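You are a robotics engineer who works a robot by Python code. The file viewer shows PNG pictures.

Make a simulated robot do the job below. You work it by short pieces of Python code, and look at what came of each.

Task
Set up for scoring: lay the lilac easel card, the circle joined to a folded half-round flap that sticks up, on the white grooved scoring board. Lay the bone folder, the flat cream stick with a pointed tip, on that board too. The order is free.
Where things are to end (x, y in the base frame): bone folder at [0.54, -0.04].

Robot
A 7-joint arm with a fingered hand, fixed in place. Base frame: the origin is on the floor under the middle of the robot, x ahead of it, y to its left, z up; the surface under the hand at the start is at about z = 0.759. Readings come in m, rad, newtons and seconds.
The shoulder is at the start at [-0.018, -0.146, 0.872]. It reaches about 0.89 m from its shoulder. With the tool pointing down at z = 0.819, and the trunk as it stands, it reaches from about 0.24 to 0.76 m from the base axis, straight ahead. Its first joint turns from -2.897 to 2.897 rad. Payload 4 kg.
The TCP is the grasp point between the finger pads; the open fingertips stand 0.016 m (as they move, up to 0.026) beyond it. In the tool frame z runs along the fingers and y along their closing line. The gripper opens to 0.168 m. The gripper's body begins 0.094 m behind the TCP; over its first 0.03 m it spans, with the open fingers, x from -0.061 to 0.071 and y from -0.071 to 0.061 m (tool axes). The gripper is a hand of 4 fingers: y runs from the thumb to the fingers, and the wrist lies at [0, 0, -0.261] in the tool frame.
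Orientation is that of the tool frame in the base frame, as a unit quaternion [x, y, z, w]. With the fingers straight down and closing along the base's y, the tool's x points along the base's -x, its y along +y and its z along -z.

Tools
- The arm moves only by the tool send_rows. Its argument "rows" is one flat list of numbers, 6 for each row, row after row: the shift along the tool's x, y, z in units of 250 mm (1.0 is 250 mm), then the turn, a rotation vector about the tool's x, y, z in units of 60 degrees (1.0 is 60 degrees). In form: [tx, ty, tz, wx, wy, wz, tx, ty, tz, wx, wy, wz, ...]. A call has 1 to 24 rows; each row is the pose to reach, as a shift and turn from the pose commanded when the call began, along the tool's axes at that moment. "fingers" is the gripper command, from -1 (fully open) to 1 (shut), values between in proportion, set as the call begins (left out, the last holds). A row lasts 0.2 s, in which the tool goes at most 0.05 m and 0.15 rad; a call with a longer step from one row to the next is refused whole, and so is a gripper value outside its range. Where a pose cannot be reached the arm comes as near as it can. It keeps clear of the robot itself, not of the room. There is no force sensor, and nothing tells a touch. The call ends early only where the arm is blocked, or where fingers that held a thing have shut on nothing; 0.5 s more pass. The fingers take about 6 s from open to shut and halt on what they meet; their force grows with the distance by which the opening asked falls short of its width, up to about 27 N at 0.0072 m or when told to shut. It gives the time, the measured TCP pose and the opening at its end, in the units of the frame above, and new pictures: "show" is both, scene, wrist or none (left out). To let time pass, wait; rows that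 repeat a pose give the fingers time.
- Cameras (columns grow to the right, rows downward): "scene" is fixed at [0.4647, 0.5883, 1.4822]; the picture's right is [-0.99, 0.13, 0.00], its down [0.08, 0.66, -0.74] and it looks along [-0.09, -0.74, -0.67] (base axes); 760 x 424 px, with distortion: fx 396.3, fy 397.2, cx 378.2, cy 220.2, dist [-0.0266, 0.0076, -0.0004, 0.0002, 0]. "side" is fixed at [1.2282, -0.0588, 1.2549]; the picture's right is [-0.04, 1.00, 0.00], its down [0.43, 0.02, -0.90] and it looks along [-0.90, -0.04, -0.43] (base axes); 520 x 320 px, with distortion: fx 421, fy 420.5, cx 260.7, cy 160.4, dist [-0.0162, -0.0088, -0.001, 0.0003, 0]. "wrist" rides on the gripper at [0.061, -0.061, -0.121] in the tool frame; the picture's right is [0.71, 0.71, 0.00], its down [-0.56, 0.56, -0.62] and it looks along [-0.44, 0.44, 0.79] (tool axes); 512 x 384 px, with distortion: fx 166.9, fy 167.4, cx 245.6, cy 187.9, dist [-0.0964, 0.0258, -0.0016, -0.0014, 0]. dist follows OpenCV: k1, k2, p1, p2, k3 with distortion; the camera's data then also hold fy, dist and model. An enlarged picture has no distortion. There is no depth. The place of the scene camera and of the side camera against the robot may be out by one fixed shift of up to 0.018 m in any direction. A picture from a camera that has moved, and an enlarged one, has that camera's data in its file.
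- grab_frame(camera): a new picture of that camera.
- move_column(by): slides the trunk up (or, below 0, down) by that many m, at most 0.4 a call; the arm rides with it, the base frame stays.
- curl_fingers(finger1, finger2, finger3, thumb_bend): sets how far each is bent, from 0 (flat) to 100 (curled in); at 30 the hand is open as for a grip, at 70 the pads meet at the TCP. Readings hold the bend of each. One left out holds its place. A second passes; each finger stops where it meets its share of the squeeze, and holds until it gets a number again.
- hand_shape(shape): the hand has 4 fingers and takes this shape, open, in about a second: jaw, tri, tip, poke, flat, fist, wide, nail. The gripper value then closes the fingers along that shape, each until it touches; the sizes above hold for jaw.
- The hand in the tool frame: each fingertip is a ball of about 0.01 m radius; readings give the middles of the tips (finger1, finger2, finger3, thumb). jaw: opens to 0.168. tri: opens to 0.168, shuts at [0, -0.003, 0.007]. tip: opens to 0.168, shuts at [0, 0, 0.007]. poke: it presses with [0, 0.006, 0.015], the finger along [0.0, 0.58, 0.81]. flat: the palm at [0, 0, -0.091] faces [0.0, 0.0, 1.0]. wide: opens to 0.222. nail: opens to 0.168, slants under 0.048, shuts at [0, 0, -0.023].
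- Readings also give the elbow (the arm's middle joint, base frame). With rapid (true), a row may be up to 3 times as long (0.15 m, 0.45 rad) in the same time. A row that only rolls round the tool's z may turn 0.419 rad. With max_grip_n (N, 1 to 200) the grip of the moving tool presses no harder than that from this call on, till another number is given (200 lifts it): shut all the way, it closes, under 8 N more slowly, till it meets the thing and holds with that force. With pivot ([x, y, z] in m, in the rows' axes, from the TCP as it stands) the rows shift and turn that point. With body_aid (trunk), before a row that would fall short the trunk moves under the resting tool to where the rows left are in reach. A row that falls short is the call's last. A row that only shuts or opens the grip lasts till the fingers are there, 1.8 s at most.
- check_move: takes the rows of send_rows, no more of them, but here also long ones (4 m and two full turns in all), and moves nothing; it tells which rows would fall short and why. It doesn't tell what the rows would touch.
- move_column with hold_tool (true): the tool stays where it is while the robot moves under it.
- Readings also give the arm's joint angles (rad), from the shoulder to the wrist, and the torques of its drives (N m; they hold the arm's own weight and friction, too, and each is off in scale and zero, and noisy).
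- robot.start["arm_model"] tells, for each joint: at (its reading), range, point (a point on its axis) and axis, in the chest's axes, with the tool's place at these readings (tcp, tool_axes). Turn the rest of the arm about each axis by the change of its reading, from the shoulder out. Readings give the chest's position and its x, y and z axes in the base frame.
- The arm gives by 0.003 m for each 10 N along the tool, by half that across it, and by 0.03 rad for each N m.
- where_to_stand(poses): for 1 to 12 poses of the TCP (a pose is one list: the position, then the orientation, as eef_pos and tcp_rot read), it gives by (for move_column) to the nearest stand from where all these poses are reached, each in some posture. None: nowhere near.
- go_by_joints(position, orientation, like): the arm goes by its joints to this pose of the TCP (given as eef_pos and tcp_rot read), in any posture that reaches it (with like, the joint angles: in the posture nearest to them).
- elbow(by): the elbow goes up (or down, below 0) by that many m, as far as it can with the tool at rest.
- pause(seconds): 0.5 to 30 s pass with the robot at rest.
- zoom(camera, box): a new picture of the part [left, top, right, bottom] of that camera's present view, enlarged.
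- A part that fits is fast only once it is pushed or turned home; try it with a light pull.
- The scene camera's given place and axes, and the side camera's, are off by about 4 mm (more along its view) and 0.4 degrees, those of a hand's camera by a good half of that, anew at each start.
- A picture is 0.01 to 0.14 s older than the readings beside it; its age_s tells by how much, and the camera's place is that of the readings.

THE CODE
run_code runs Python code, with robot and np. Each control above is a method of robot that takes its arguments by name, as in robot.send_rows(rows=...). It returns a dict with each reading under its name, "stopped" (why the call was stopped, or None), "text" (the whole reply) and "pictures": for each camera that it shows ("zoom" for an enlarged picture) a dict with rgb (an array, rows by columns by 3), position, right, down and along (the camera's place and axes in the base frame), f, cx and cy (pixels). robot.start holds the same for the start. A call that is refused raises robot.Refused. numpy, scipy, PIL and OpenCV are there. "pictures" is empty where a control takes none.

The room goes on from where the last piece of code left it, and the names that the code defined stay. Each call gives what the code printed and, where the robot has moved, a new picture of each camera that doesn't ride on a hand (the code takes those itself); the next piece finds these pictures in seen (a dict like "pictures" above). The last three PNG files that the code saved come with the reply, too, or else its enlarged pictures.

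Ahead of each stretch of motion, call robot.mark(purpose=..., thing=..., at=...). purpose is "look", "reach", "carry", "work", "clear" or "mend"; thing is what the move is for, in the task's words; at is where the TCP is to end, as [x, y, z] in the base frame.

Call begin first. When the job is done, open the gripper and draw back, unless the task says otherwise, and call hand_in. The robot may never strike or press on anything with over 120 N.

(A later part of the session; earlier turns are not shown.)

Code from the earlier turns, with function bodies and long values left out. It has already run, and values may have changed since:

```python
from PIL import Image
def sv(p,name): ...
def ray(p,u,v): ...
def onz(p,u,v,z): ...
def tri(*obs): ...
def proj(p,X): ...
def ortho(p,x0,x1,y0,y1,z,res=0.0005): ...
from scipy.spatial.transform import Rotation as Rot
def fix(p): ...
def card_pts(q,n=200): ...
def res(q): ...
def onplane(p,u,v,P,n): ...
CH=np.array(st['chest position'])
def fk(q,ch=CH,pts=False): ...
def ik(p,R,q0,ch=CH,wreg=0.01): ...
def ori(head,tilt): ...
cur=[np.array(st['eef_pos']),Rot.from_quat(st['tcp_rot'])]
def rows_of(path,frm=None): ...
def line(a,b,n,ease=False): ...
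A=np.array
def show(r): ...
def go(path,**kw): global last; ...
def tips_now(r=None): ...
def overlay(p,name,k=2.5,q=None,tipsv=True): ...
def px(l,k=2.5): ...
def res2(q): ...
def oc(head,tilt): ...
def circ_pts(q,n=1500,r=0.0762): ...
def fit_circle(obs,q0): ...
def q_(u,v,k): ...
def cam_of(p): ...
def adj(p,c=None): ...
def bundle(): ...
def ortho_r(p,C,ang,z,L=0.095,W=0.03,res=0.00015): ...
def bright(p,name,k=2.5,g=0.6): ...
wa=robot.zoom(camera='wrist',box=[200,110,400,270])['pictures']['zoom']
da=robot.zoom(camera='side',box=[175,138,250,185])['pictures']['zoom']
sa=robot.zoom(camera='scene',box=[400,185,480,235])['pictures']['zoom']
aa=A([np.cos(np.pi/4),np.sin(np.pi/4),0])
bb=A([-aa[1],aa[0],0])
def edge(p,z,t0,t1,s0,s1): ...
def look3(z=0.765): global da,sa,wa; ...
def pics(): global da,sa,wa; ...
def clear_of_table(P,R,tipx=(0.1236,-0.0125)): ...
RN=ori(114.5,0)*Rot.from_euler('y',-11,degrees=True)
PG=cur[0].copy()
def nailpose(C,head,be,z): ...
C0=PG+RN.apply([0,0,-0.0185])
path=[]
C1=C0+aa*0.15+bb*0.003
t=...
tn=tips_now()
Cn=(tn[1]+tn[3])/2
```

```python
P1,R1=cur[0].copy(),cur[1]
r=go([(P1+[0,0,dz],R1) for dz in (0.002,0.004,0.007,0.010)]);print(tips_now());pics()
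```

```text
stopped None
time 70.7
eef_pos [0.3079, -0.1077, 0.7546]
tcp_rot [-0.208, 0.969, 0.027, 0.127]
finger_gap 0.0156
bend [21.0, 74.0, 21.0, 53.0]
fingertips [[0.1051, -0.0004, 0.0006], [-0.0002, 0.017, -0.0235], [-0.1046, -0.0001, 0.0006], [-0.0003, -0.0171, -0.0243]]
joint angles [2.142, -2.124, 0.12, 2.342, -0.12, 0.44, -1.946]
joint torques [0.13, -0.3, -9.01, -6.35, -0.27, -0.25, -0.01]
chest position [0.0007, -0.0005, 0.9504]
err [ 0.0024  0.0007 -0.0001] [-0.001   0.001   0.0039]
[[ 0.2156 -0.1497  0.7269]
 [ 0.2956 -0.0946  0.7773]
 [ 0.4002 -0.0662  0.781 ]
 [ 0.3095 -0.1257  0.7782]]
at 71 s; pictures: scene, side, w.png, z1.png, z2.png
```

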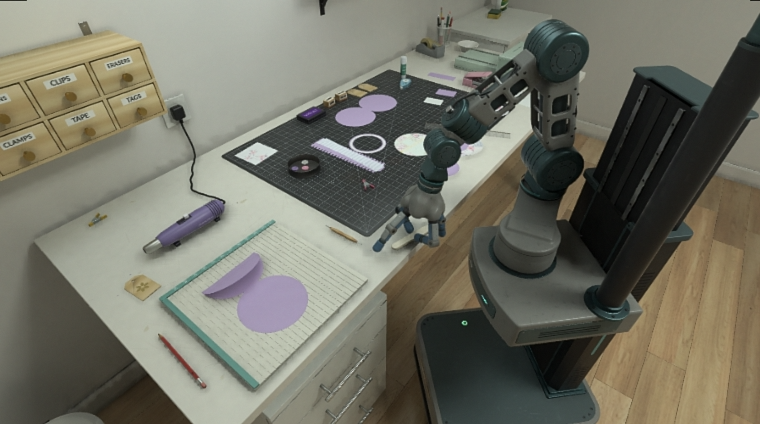

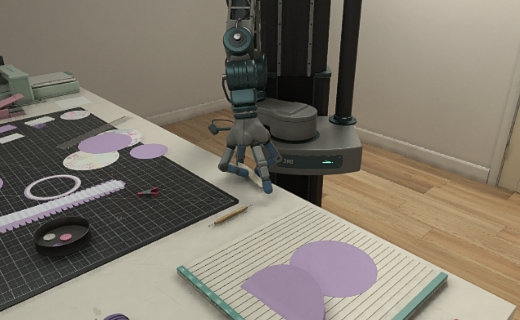

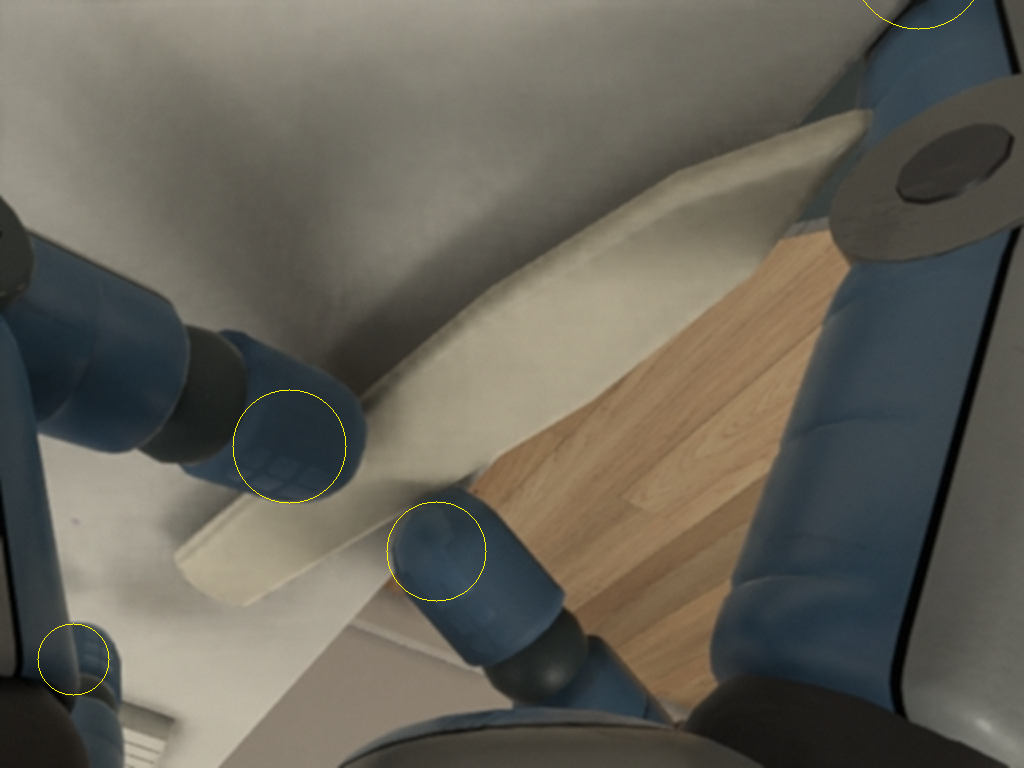

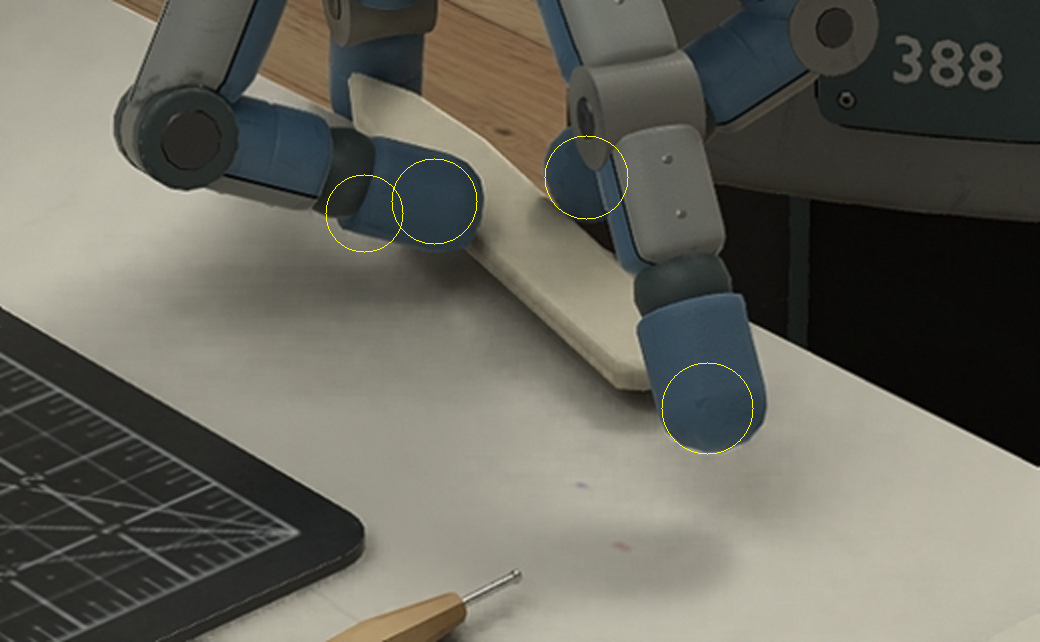

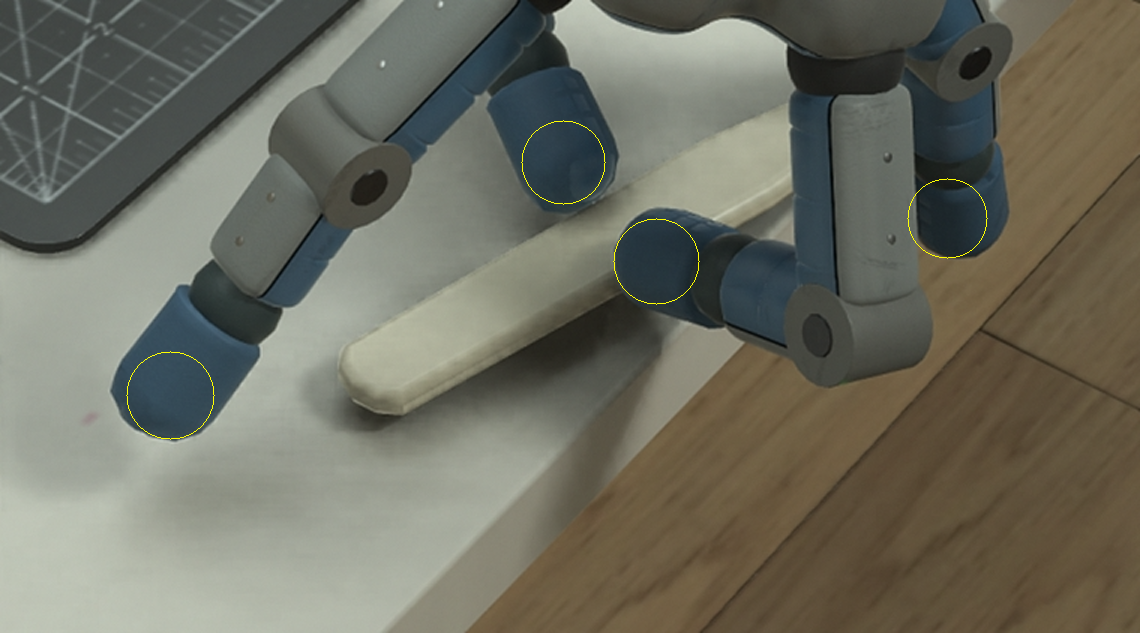

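```python
wprev=wa
pics();print(np.abs(wa['rgb'].astype(int)-wprev['rgb']).mean())
print(robot.check_move(rows=[0]*6)['text'])
```

```text
7.014943440755208
every row is in reach
fingertips at the last pose, as now bent (base frame): [[0.214, -0.149, 0.727], [0.294, -0.094, 0.779], [0.399, -0.066, 0.782], [0.308, -0.125, 0.779]]
at 71 s; pictures: scene, side, w.png, z1.png, z2.png
```

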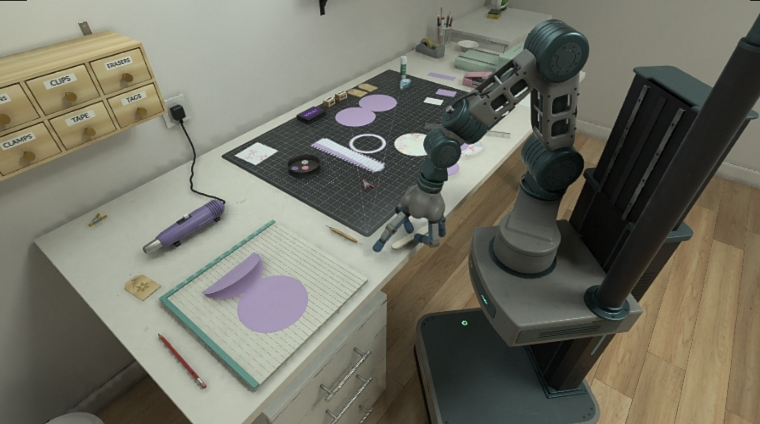

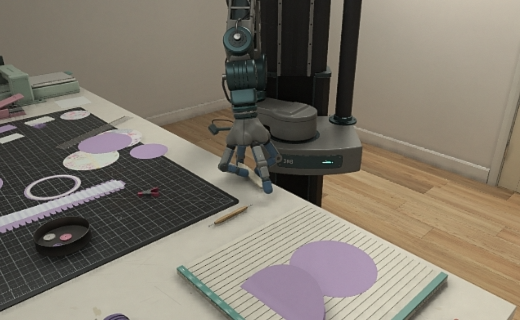

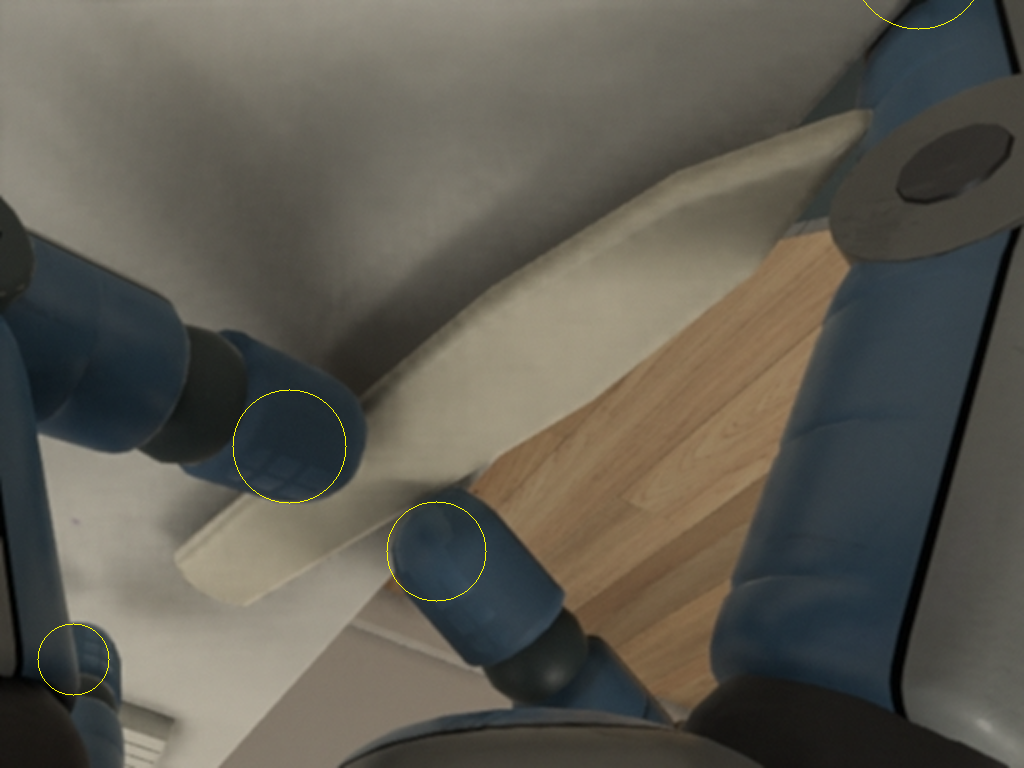

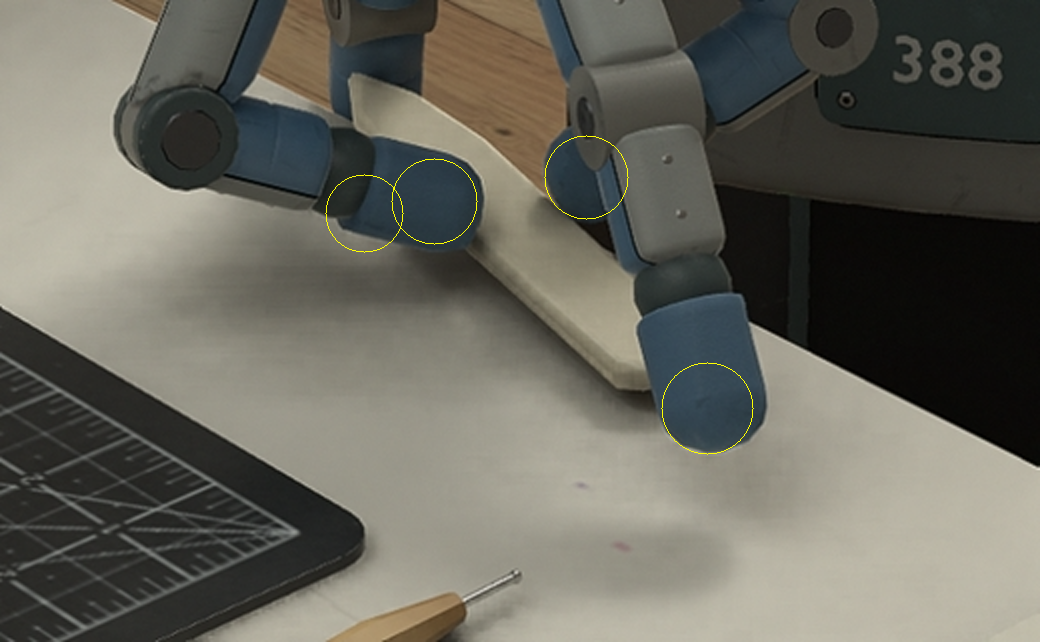

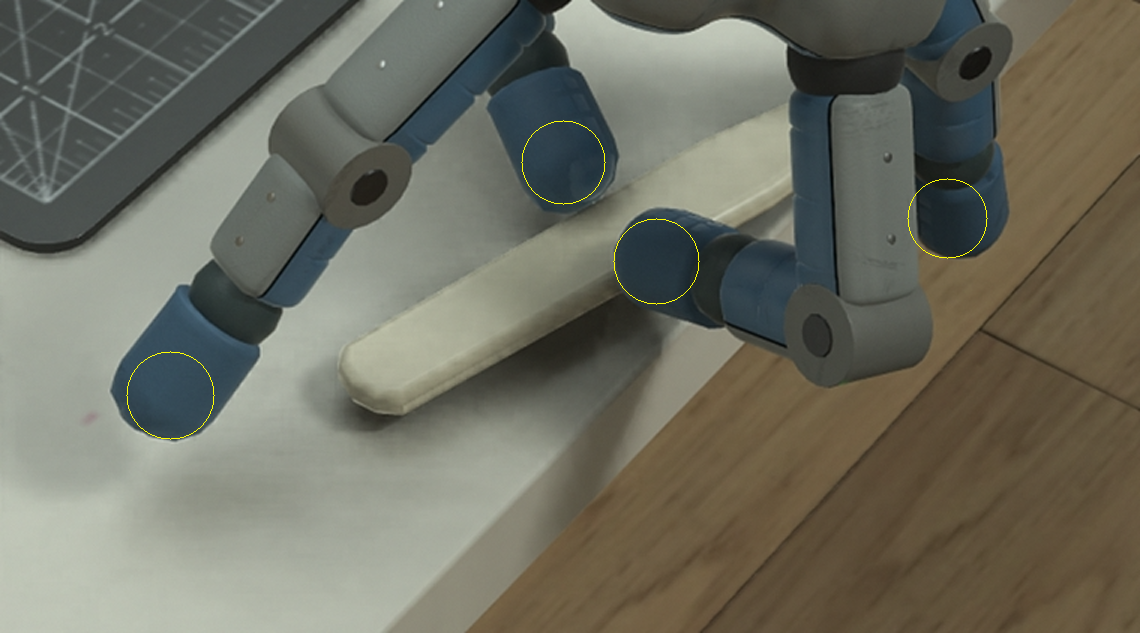

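```python
from scipy.interpolate import PchipInterpolator as PI
gg=-bb
Cc=cur[0]+cur[1].apply([0,0,-0.0185]);g0,h0=Cc@gg,Cc@aa;print(Cc,g0,h0)
K=A([[0,g0,h0,Cc[2],114,15],[3,g0+0.008,h0+0.005,Cc[2]+0.005,106,15],[8,g0+0.043,h0+0.03,Cc[2]+0.018,78,12],[13,g0+0.072,h0+0.08,0.815,55,4],[18,0.40,0.31,0.815,44,0],[21,0.413,0.349,0.806,42,0],[23,0.414,0.3536,0.799,42,0]])
f=PI(K[:,0],K[:,1:]);path=[]
for i in range(1,24):
    g_,h_,z_,H_,b_=f(i);P,R=nailpose(g_*gg+h_*aa,H_,b_,z_);path.append((P,R))
    e1=P+R.apply([0,0,-0.010])+R.apply(Rot.from_euler('y',15,degrees=True).apply([-0.068,0,0]))
    t1=P+R.apply([0.105,0,0.0006]);t3=P+R.apply([-0.105,0,0.0006])
    print(i,clear_of_table(P,R,(0.105,0.0006)),'end z %.3f h %.3f | f1 g %.3f h %.3f z %.3f | f3 h %.3f z %.3f'%(e1[2],e1@aa,t1@gg,t1@aa,t1[2]-0.01,t3@aa,t3[2]-0.01))
print(robot.check_move(rows=rows_of(path))['text'])
```

```text
[ 0.3011 -0.1104  0.7726] 0.2909715046559374 0.13488962873275023
1 [0.0033 0.0127] end z 0.766 h 0.200 | f1 g 0.255 h 0.047 z 0.718 | f3 h 0.234 z 0.773
2 [0.0046 0.0144] end z 0.767 h 0.201 | f1 g 0.254 h 0.051 z 0.720 | f3 h 0.233 z 0.774
3 [0.006  0.0163] end z 0.769 h 0.201 | f1 g 0.252 h 0.056 z 0.722 | f3 h 0.233 z 0.776
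4 [0.0072 0.0181] end z 0.771 h 0.202 | f1 g 0.251 h 0.062 z 0.724 | f3 h 0.232 z 0.778
5 [0.008  0.0195] end z 0.773 h 0.202 | f1 g 0.250 h 0.072 z 0.727 | f3 h 0.230 z 0.779
6 [0.0082 0.0208] end z 0.775 h 0.202 | f1 g 0.250 h 0.084 z 0.731 | f3 h 0.228 z 0.781
7 [0.0077 0.0221] end z 0.777 h 0.202 | f1 g 0.250 h 0.097 z 0.735 | f3 h 0.225 z 0.782
8 [0.007  0.0237] end z 0.779 h 0.203 | f1 g 0.251 h 0.111 z 0.740 | f3 h 0.223 z 0.784
9 [0.007  0.0262] end z 0.782 h 0.205 | f1 g 0.252 h 0.126 z 0.747 | f3 h 0.222 z 0.786
10 [0.0081 0.0293] end z 0.786 h 0.208 | f1 g 0.253 h 0.142 z 0.756 | f3 h 0.222 z 0.789
11 [0.0125 0.0322] end z 0.790 h 0.212 | f1 g 0.254 h 0.160 z 0.766 | f3 h 0.224 z 0.792
12 [0.0176 0.0338] end z 0.793 h 0.218 | f1 g 0.257 h 0.178 z 0.774 | f3 h 0.227 z 0.794
13 [0.0201 0.0333] end z 0.794 h 0.227 | f1 g 0.261 h 0.197 z 0.779 | f3 h 0.233 z 0.793
14 [0.0208 0.0312] end z 0.792 h 0.239 | f1 g 0.267 h 0.218 z 0.781 | f3 h 0.244 z 0.791
15 [0.0226 0.0293] end z 0.791 h 0.256 | f1 g 0.274 h 0.242 z 0.783 | f3 h 0.259 z 0.789
16 [0.0243 0.0275] end z 0.790 h 0.274 | f1 g 0.282 h 0.268 z 0.784 | f3 h 0.276 z 0.788
17 [0.0255 0.0263] end z 0.789 h 0.293 | f1 g 0.289 h 0.292 z 0.785 | f3 h 0.293 z 0.786
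18 [0.0259 0.0259] end z 0.789 h 0.309 | f1 g 0.295 h 0.312 z 0.786 | f3 h 0.308 z 0.786
19 [0.0243 0.0243] end z 0.787 h 0.324 | f1 g 0.301 h 0.330 z 0.784 | f3 h 0.322 z 0.784
20 [0.0207 0.0207] end z 0.784 h 0.338 | f1 g 0.306 h 0.346 z 0.781 | f3 h 0.336 z 0.781
21 [0.0169 0.0169] end z 0.780 h 0.346 | f1 g 0.308 h 0.354 z 0.777 | f3 h 0.344 z 0.777
22 [0.0135 0.0135] end z 0.777 h 0.349 | f1 g 0.309 h 0.358 z 0.774 | f3 h 0.347 z 0.774
23 [0.0099 0.0099] end z 0.773 h 0.350 | f1 g 0.309 h 0.359 z 0.770 | f3 h 0.348 z 0.770
every row is in reach
fingertips at the last pose, as now bent (base frame): [[0.473, 0.037, 0.781], [0.556, -0.03, 0.806], [0.614, -0.119, 0.781], [0.531, -0.053, 0.806]]
at 71 s; pictures: scene, side
```

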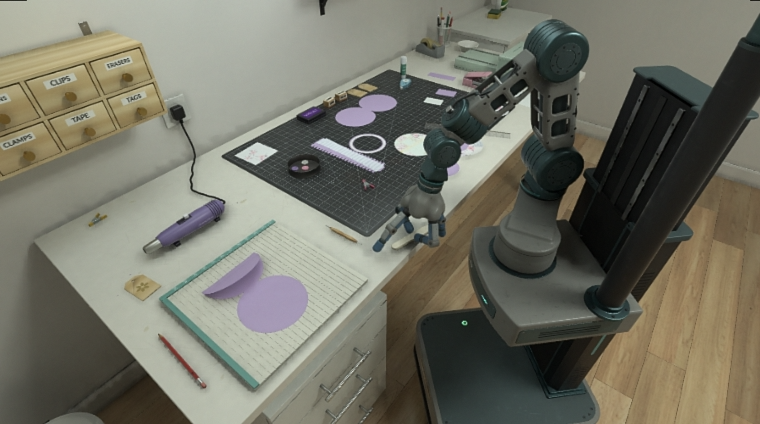

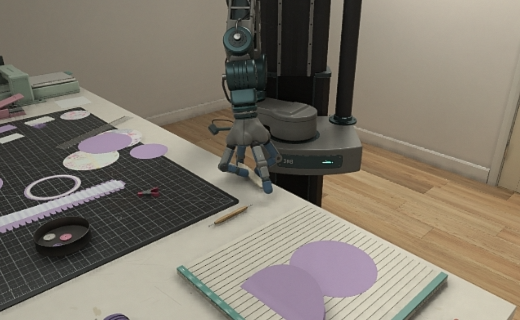

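```python
robot.mark(purpose='carry',thing='bone folder',at=[0.543,-0.043,0.76])
r=go(path);print(tips_now());pics()
```

```text
stopped None
time 75.7
eef_pos [0.5457, -0.0407, 0.7809]
tcp_rot [0.405, 0.914, -0.001, 0.004]
finger_gap 0.0146
bend [26.0, 74.0, 27.0, 53.0]
fingertips [[0.099, -0.0002, 0.0035], [0.0008, 0.0167, -0.0227], [-0.0972, 0.0007, 0.0054], [-0.0001, -0.0169, -0.0228]]
joint angles [1.319, -1.587, 0.642, 1.398, 0.009, 1.094, -0.476]
joint torques [0.11, -0.03, -15.77, -7.32, -0.1, 0.07, -0.02]
chest position [0.0008, -0.0005, 0.9508]
err [0.0029 0.002  0.0004] [-0.0051 -0.0065  0.0035]
[[ 0.4791  0.0325  0.7766]
 [ 0.5574 -0.0288  0.8036]
 [ 0.6115 -0.1123  0.7763]
 [ 0.5331 -0.052   0.8037]]
at 76 s; pictures: scene, side, w.png, z1.png, z2.png
```

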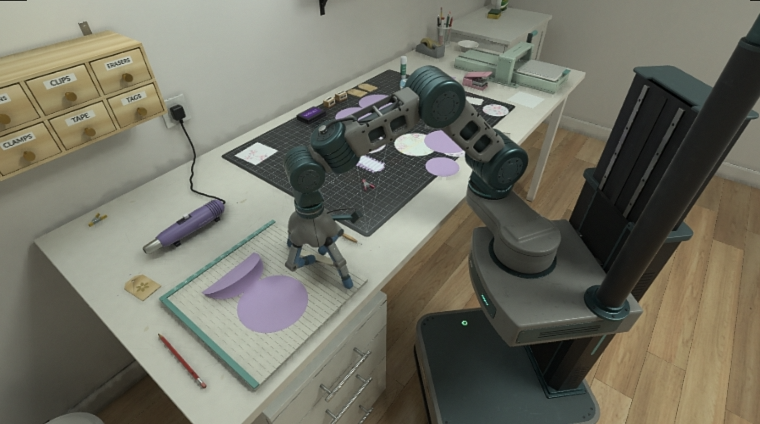

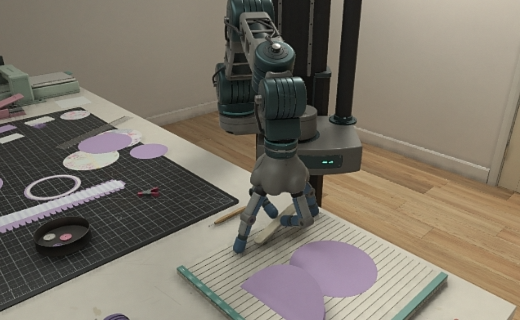

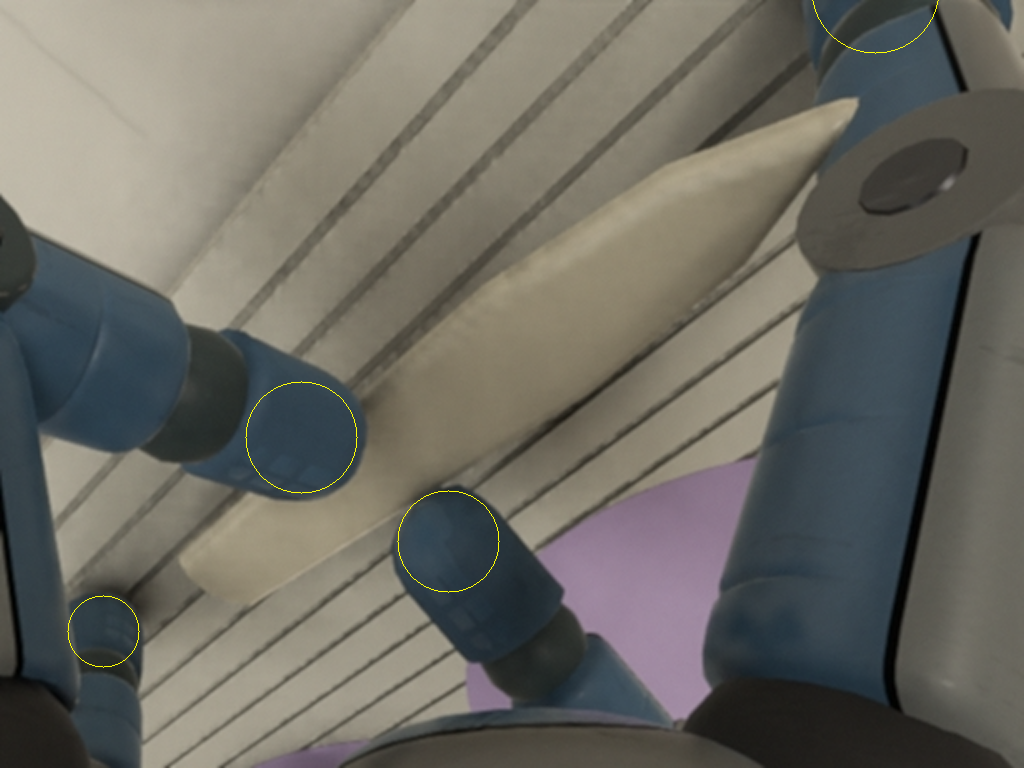

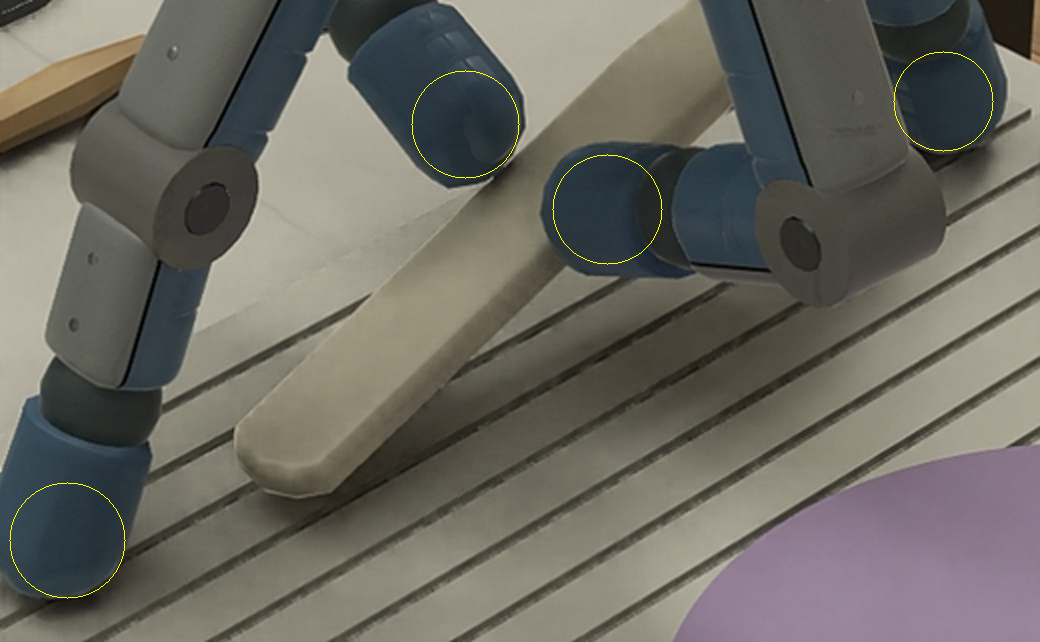

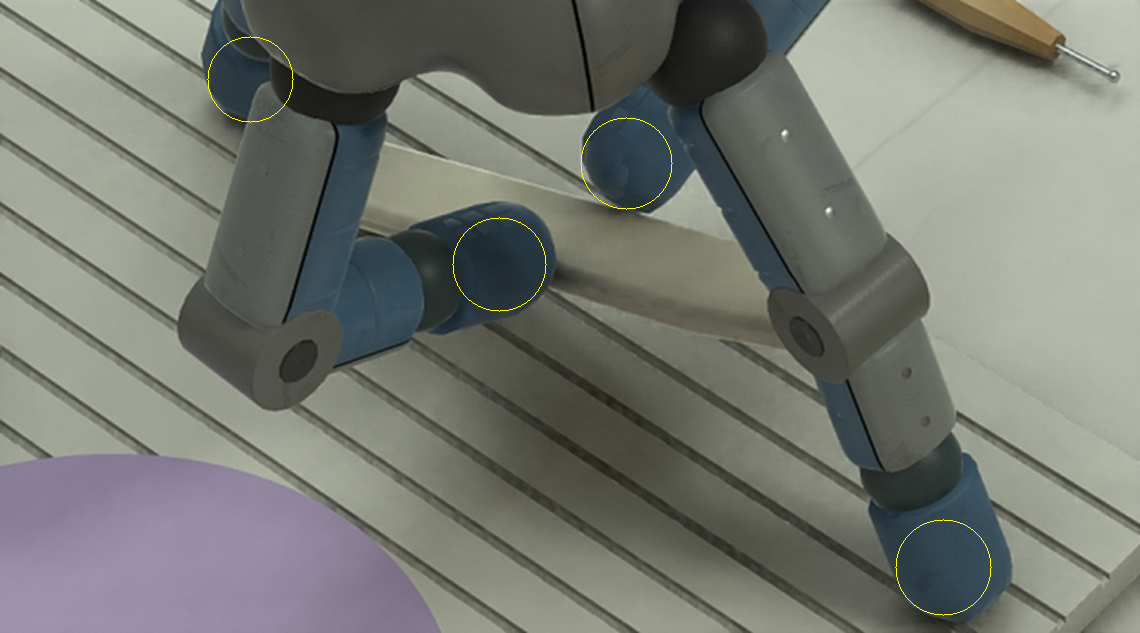

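```python
last=robot.curl_fingers(finger1=0,finger3=0);show(last);print(tips_now());pics()
```

```text
stopped None
time 76.7
eef_pos [0.5454, -0.0408, 0.7805]
tcp_rot [0.405, 0.914, 0.0, 0.0]
finger_gap 0.1017
bend [14.0, 74.0, 16.0, 53.0]
fingertips [[0.1138, -0.0004, -0.0055], [0.0008, 0.0167, -0.0227], [-0.1104, 0.0004, -0.0008], [-0.0001, -0.0174, -0.0252]]
joint angles [1.314, -1.578, 0.648, 1.393, 0.002, 1.105, -0.475]
joint torques [0.36, -0.27, -16.78, -7.02, -0.05, 0.07, -0.06]
chest position [0.0007, -0.0005, 0.9508]
[[ 0.4687  0.0432  0.786 ]
 [ 0.5572 -0.029   0.8032]
 [ 0.6199 -0.1223  0.7813]
 [ 0.5326 -0.0526  0.8057]]
at 77 s; pictures: scene, side, w.png, z1.png, z2.png
```

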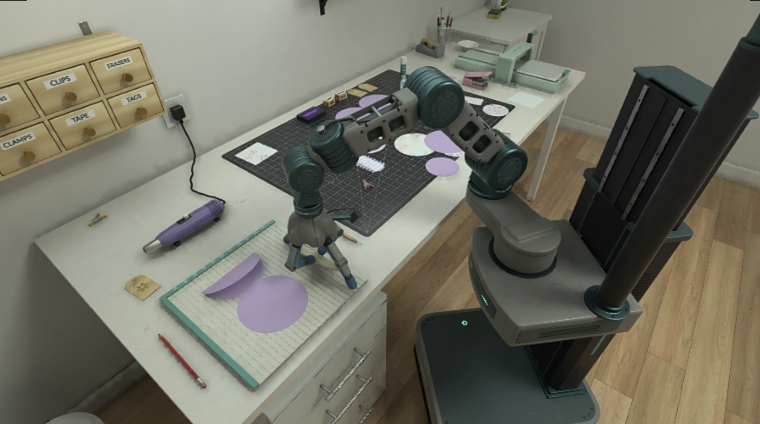

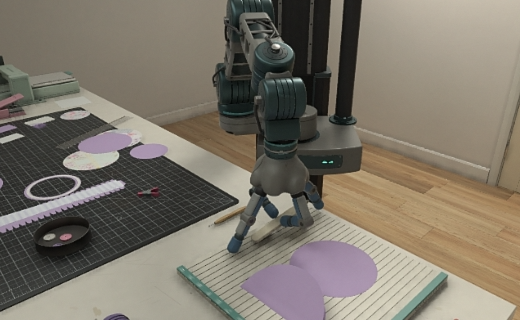

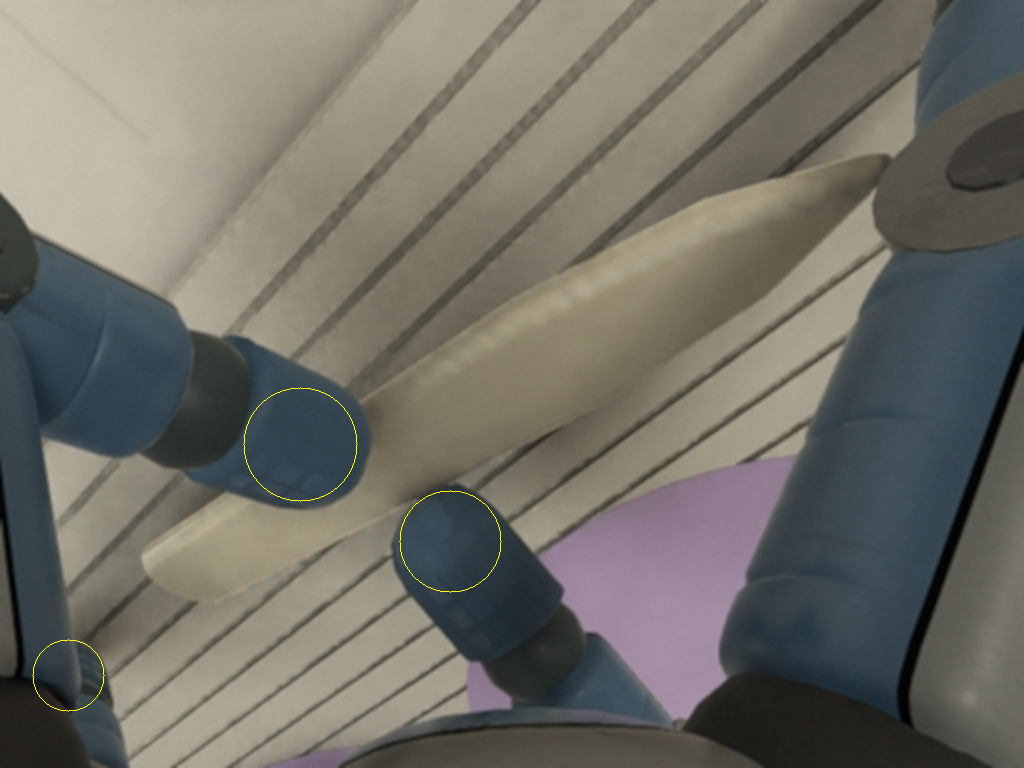

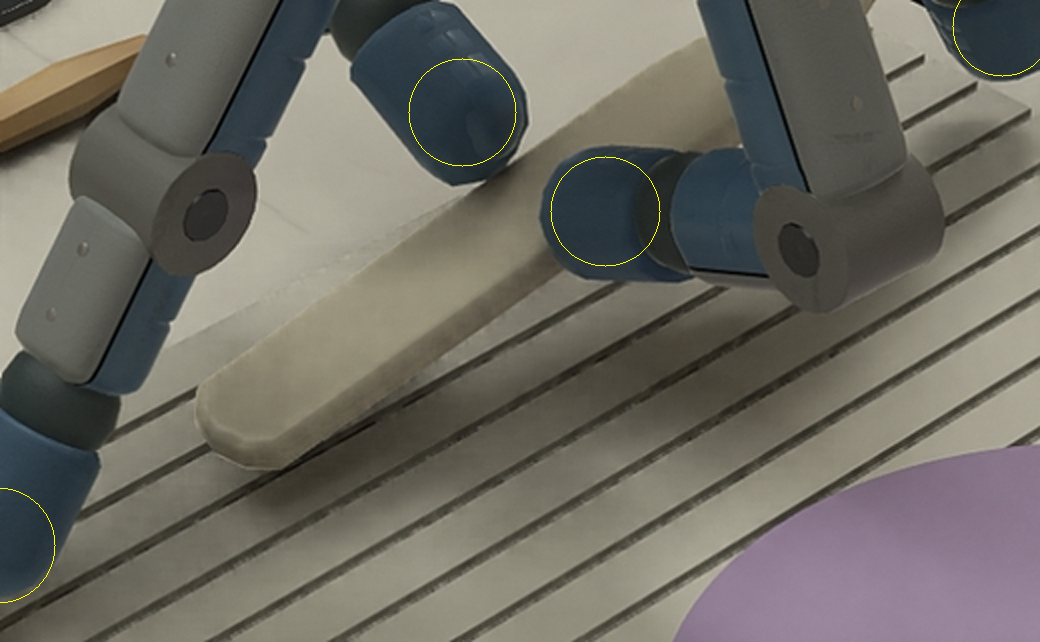

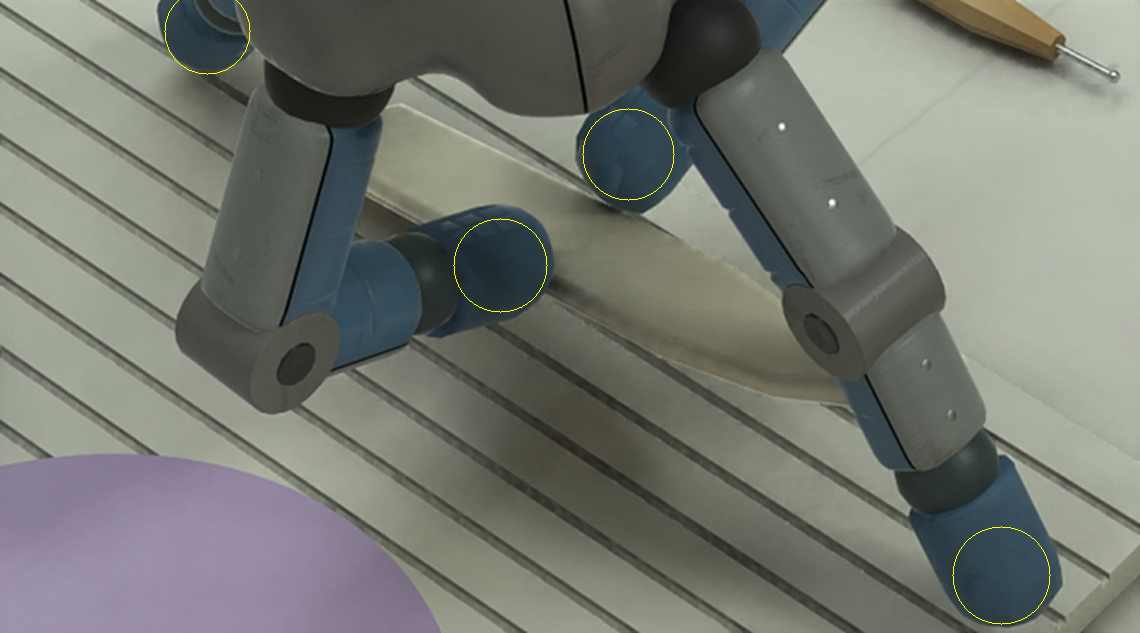

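```python
print(robot.check_move(rows=[0]*6)['text']);pics()
```

```text
every row is in reach
fingertips at the last pose, as now bent (base frame): [[0.467, 0.043, 0.787], [0.556, -0.03, 0.805], [0.617, -0.123, 0.783], [0.532, -0.052, 0.807]]
at 77 s; pictures: scene, side, w.png, z1.png, z2.png
```

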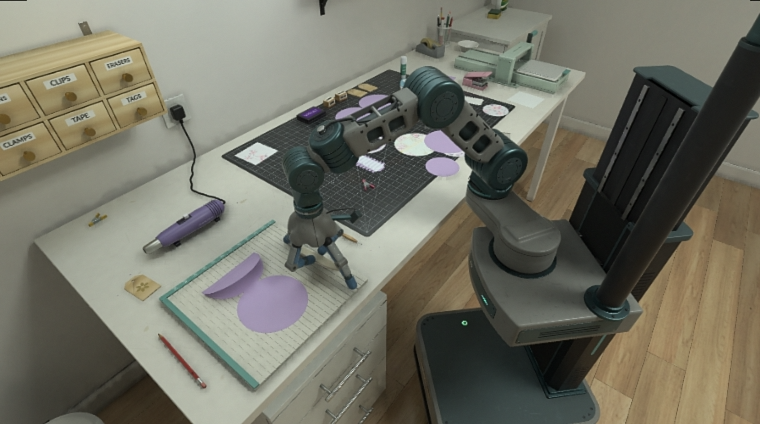

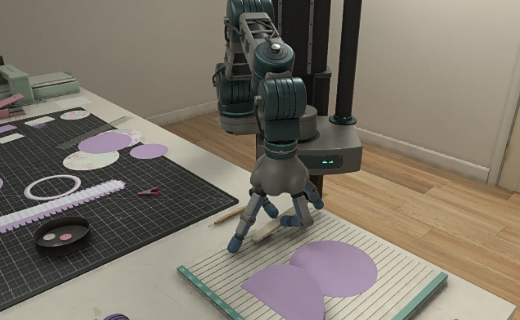

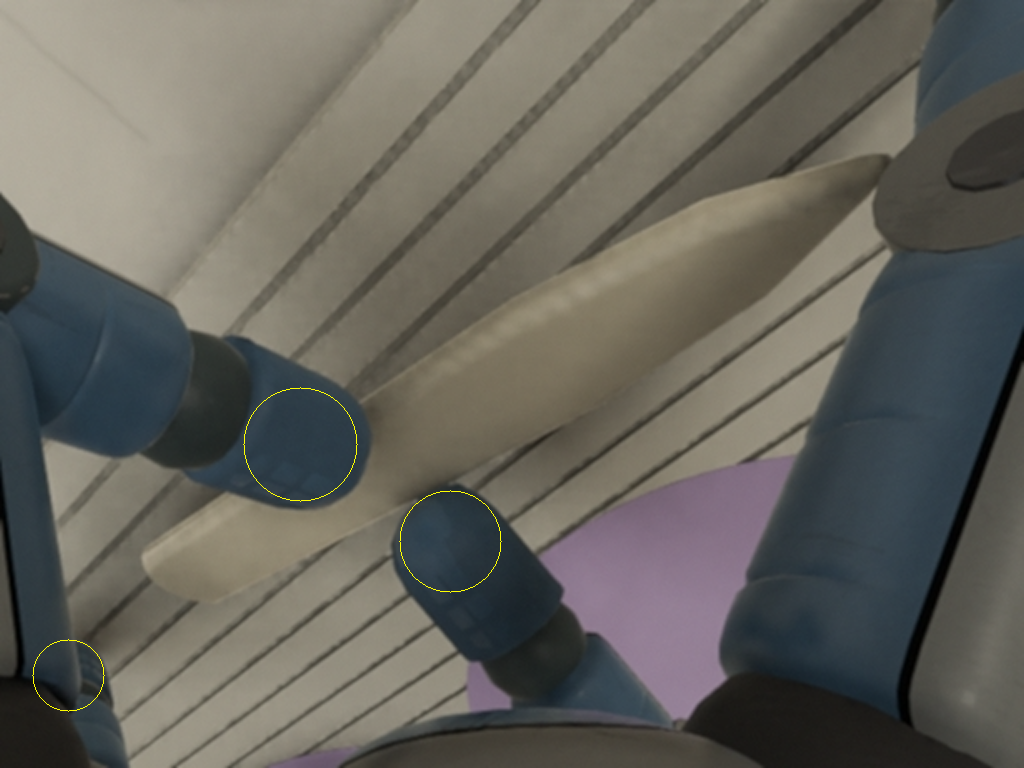

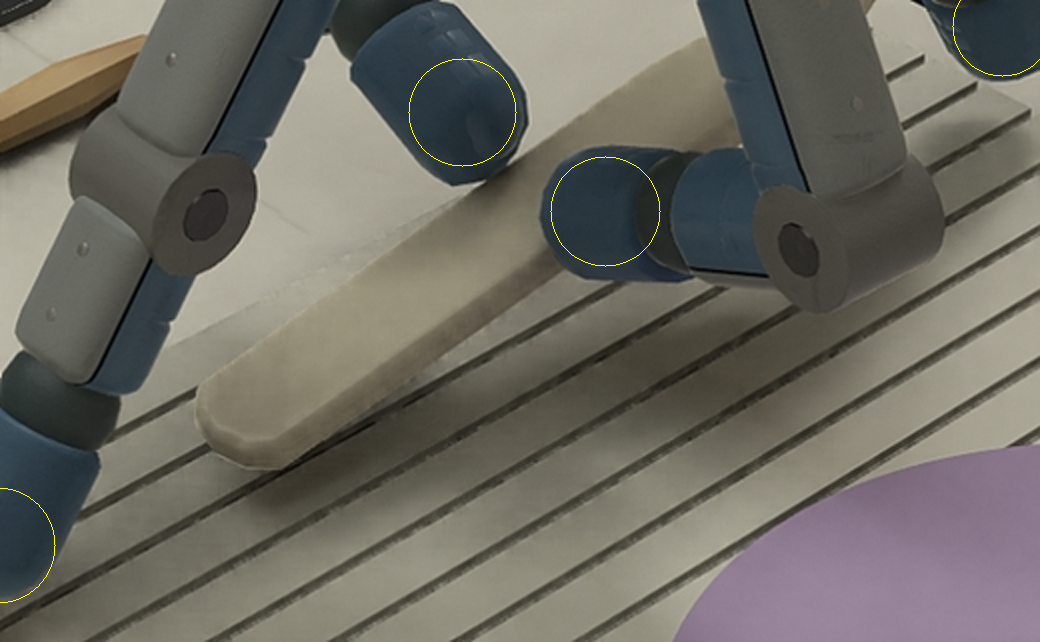

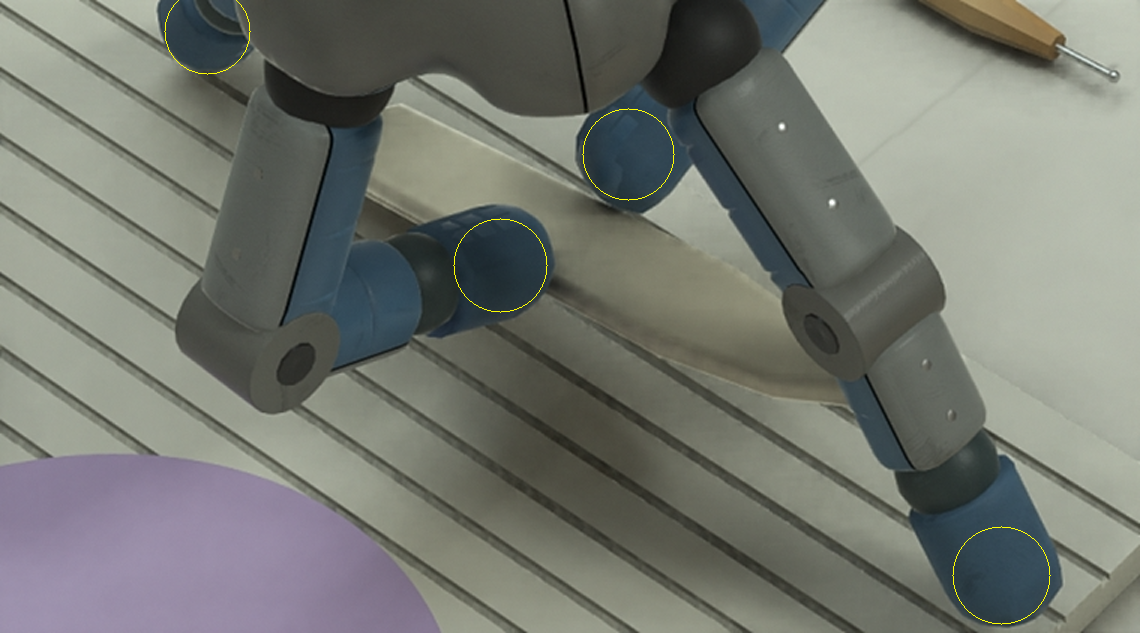

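```python
Ct=0.4135*gg+0.352*aa
r=go([nailpose(Ct,42,b,z) for b,z in ((0.4,0.7955),(0.8,0.7925),(1.0,0.790))]);print(tips_now())
if r['stopped'] is None:
    r=go([nailpose(Ct,42,1.0,z) for z in (0.7895,0.7885,0.7875)],max_grip_n=3);print(tips_now())
pics()
```

```text
stopped None
time 77.6
eef_pos [0.5437, -0.0427, 0.7722]
tcp_rot [0.406, 0.914, -0.003, 0.009]
finger_gap 0.1036
bend [12.0, 74.0, 16.0, 53.0]
fingertips [[0.1156, 0.0, -0.0062], [0.0008, 0.0167, -0.0227], [-0.1106, -0.0001, -0.0028], [-0.0001, -0.0174, -0.0252]]
joint angles [1.325, -1.6, 0.651, 1.417, 0.03, 1.063, -0.487]
joint torques [0.05, -0.29, -15.41, -6.58, 0.04, 0.02, -0.05]
chest position [0.0007, -0.0005, 0.9508]
err [0.0022 0.001  0.0007] [ 0.0002 -0.0023  0.0017]
[[ 0.4661  0.0431  0.7762]
 [ 0.5552 -0.0306  0.7949]
 [ 0.6177 -0.1248  0.7771]
 [ 0.5305 -0.0541  0.7974]]
stopped None
time 78.4
eef_pos [0.5428, -0.0427, 0.7689]
tcp_rot [0.406, 0.914, -0.003, 0.008]
finger_gap 0.1085
bend [7.0, 74.0, 11.0, 53.0]
fingertips [[0.1202, -0.0013, -0.0105], [0.0008, 0.0167, -0.0227], [-0.1166, -0.0009, -0.006], [-0.0001, -0.0174, -0.0252]]
joint angles [1.325, -1.6, 0.656, 1.421, 0.03, 1.059, -0.487]
joint torques [0.38, -0.22, -16.16, -6.93, -0.1, 0.05, -0.04]
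chest position [0.0007, -0.0006, 0.9508]
err [ 0.0013  0.001  -0.0001] [ 0.001  -0.0005  0.0017]
[[ 0.4611  0.0457  0.7773]
 [ 0.5544 -0.0306  0.7916]
 [ 0.6202 -0.1297  0.7769]
 [ 0.5296 -0.0541  0.7941]]
at 78 s; pictures: scene, side, w.png, z1.png, z2.png
```

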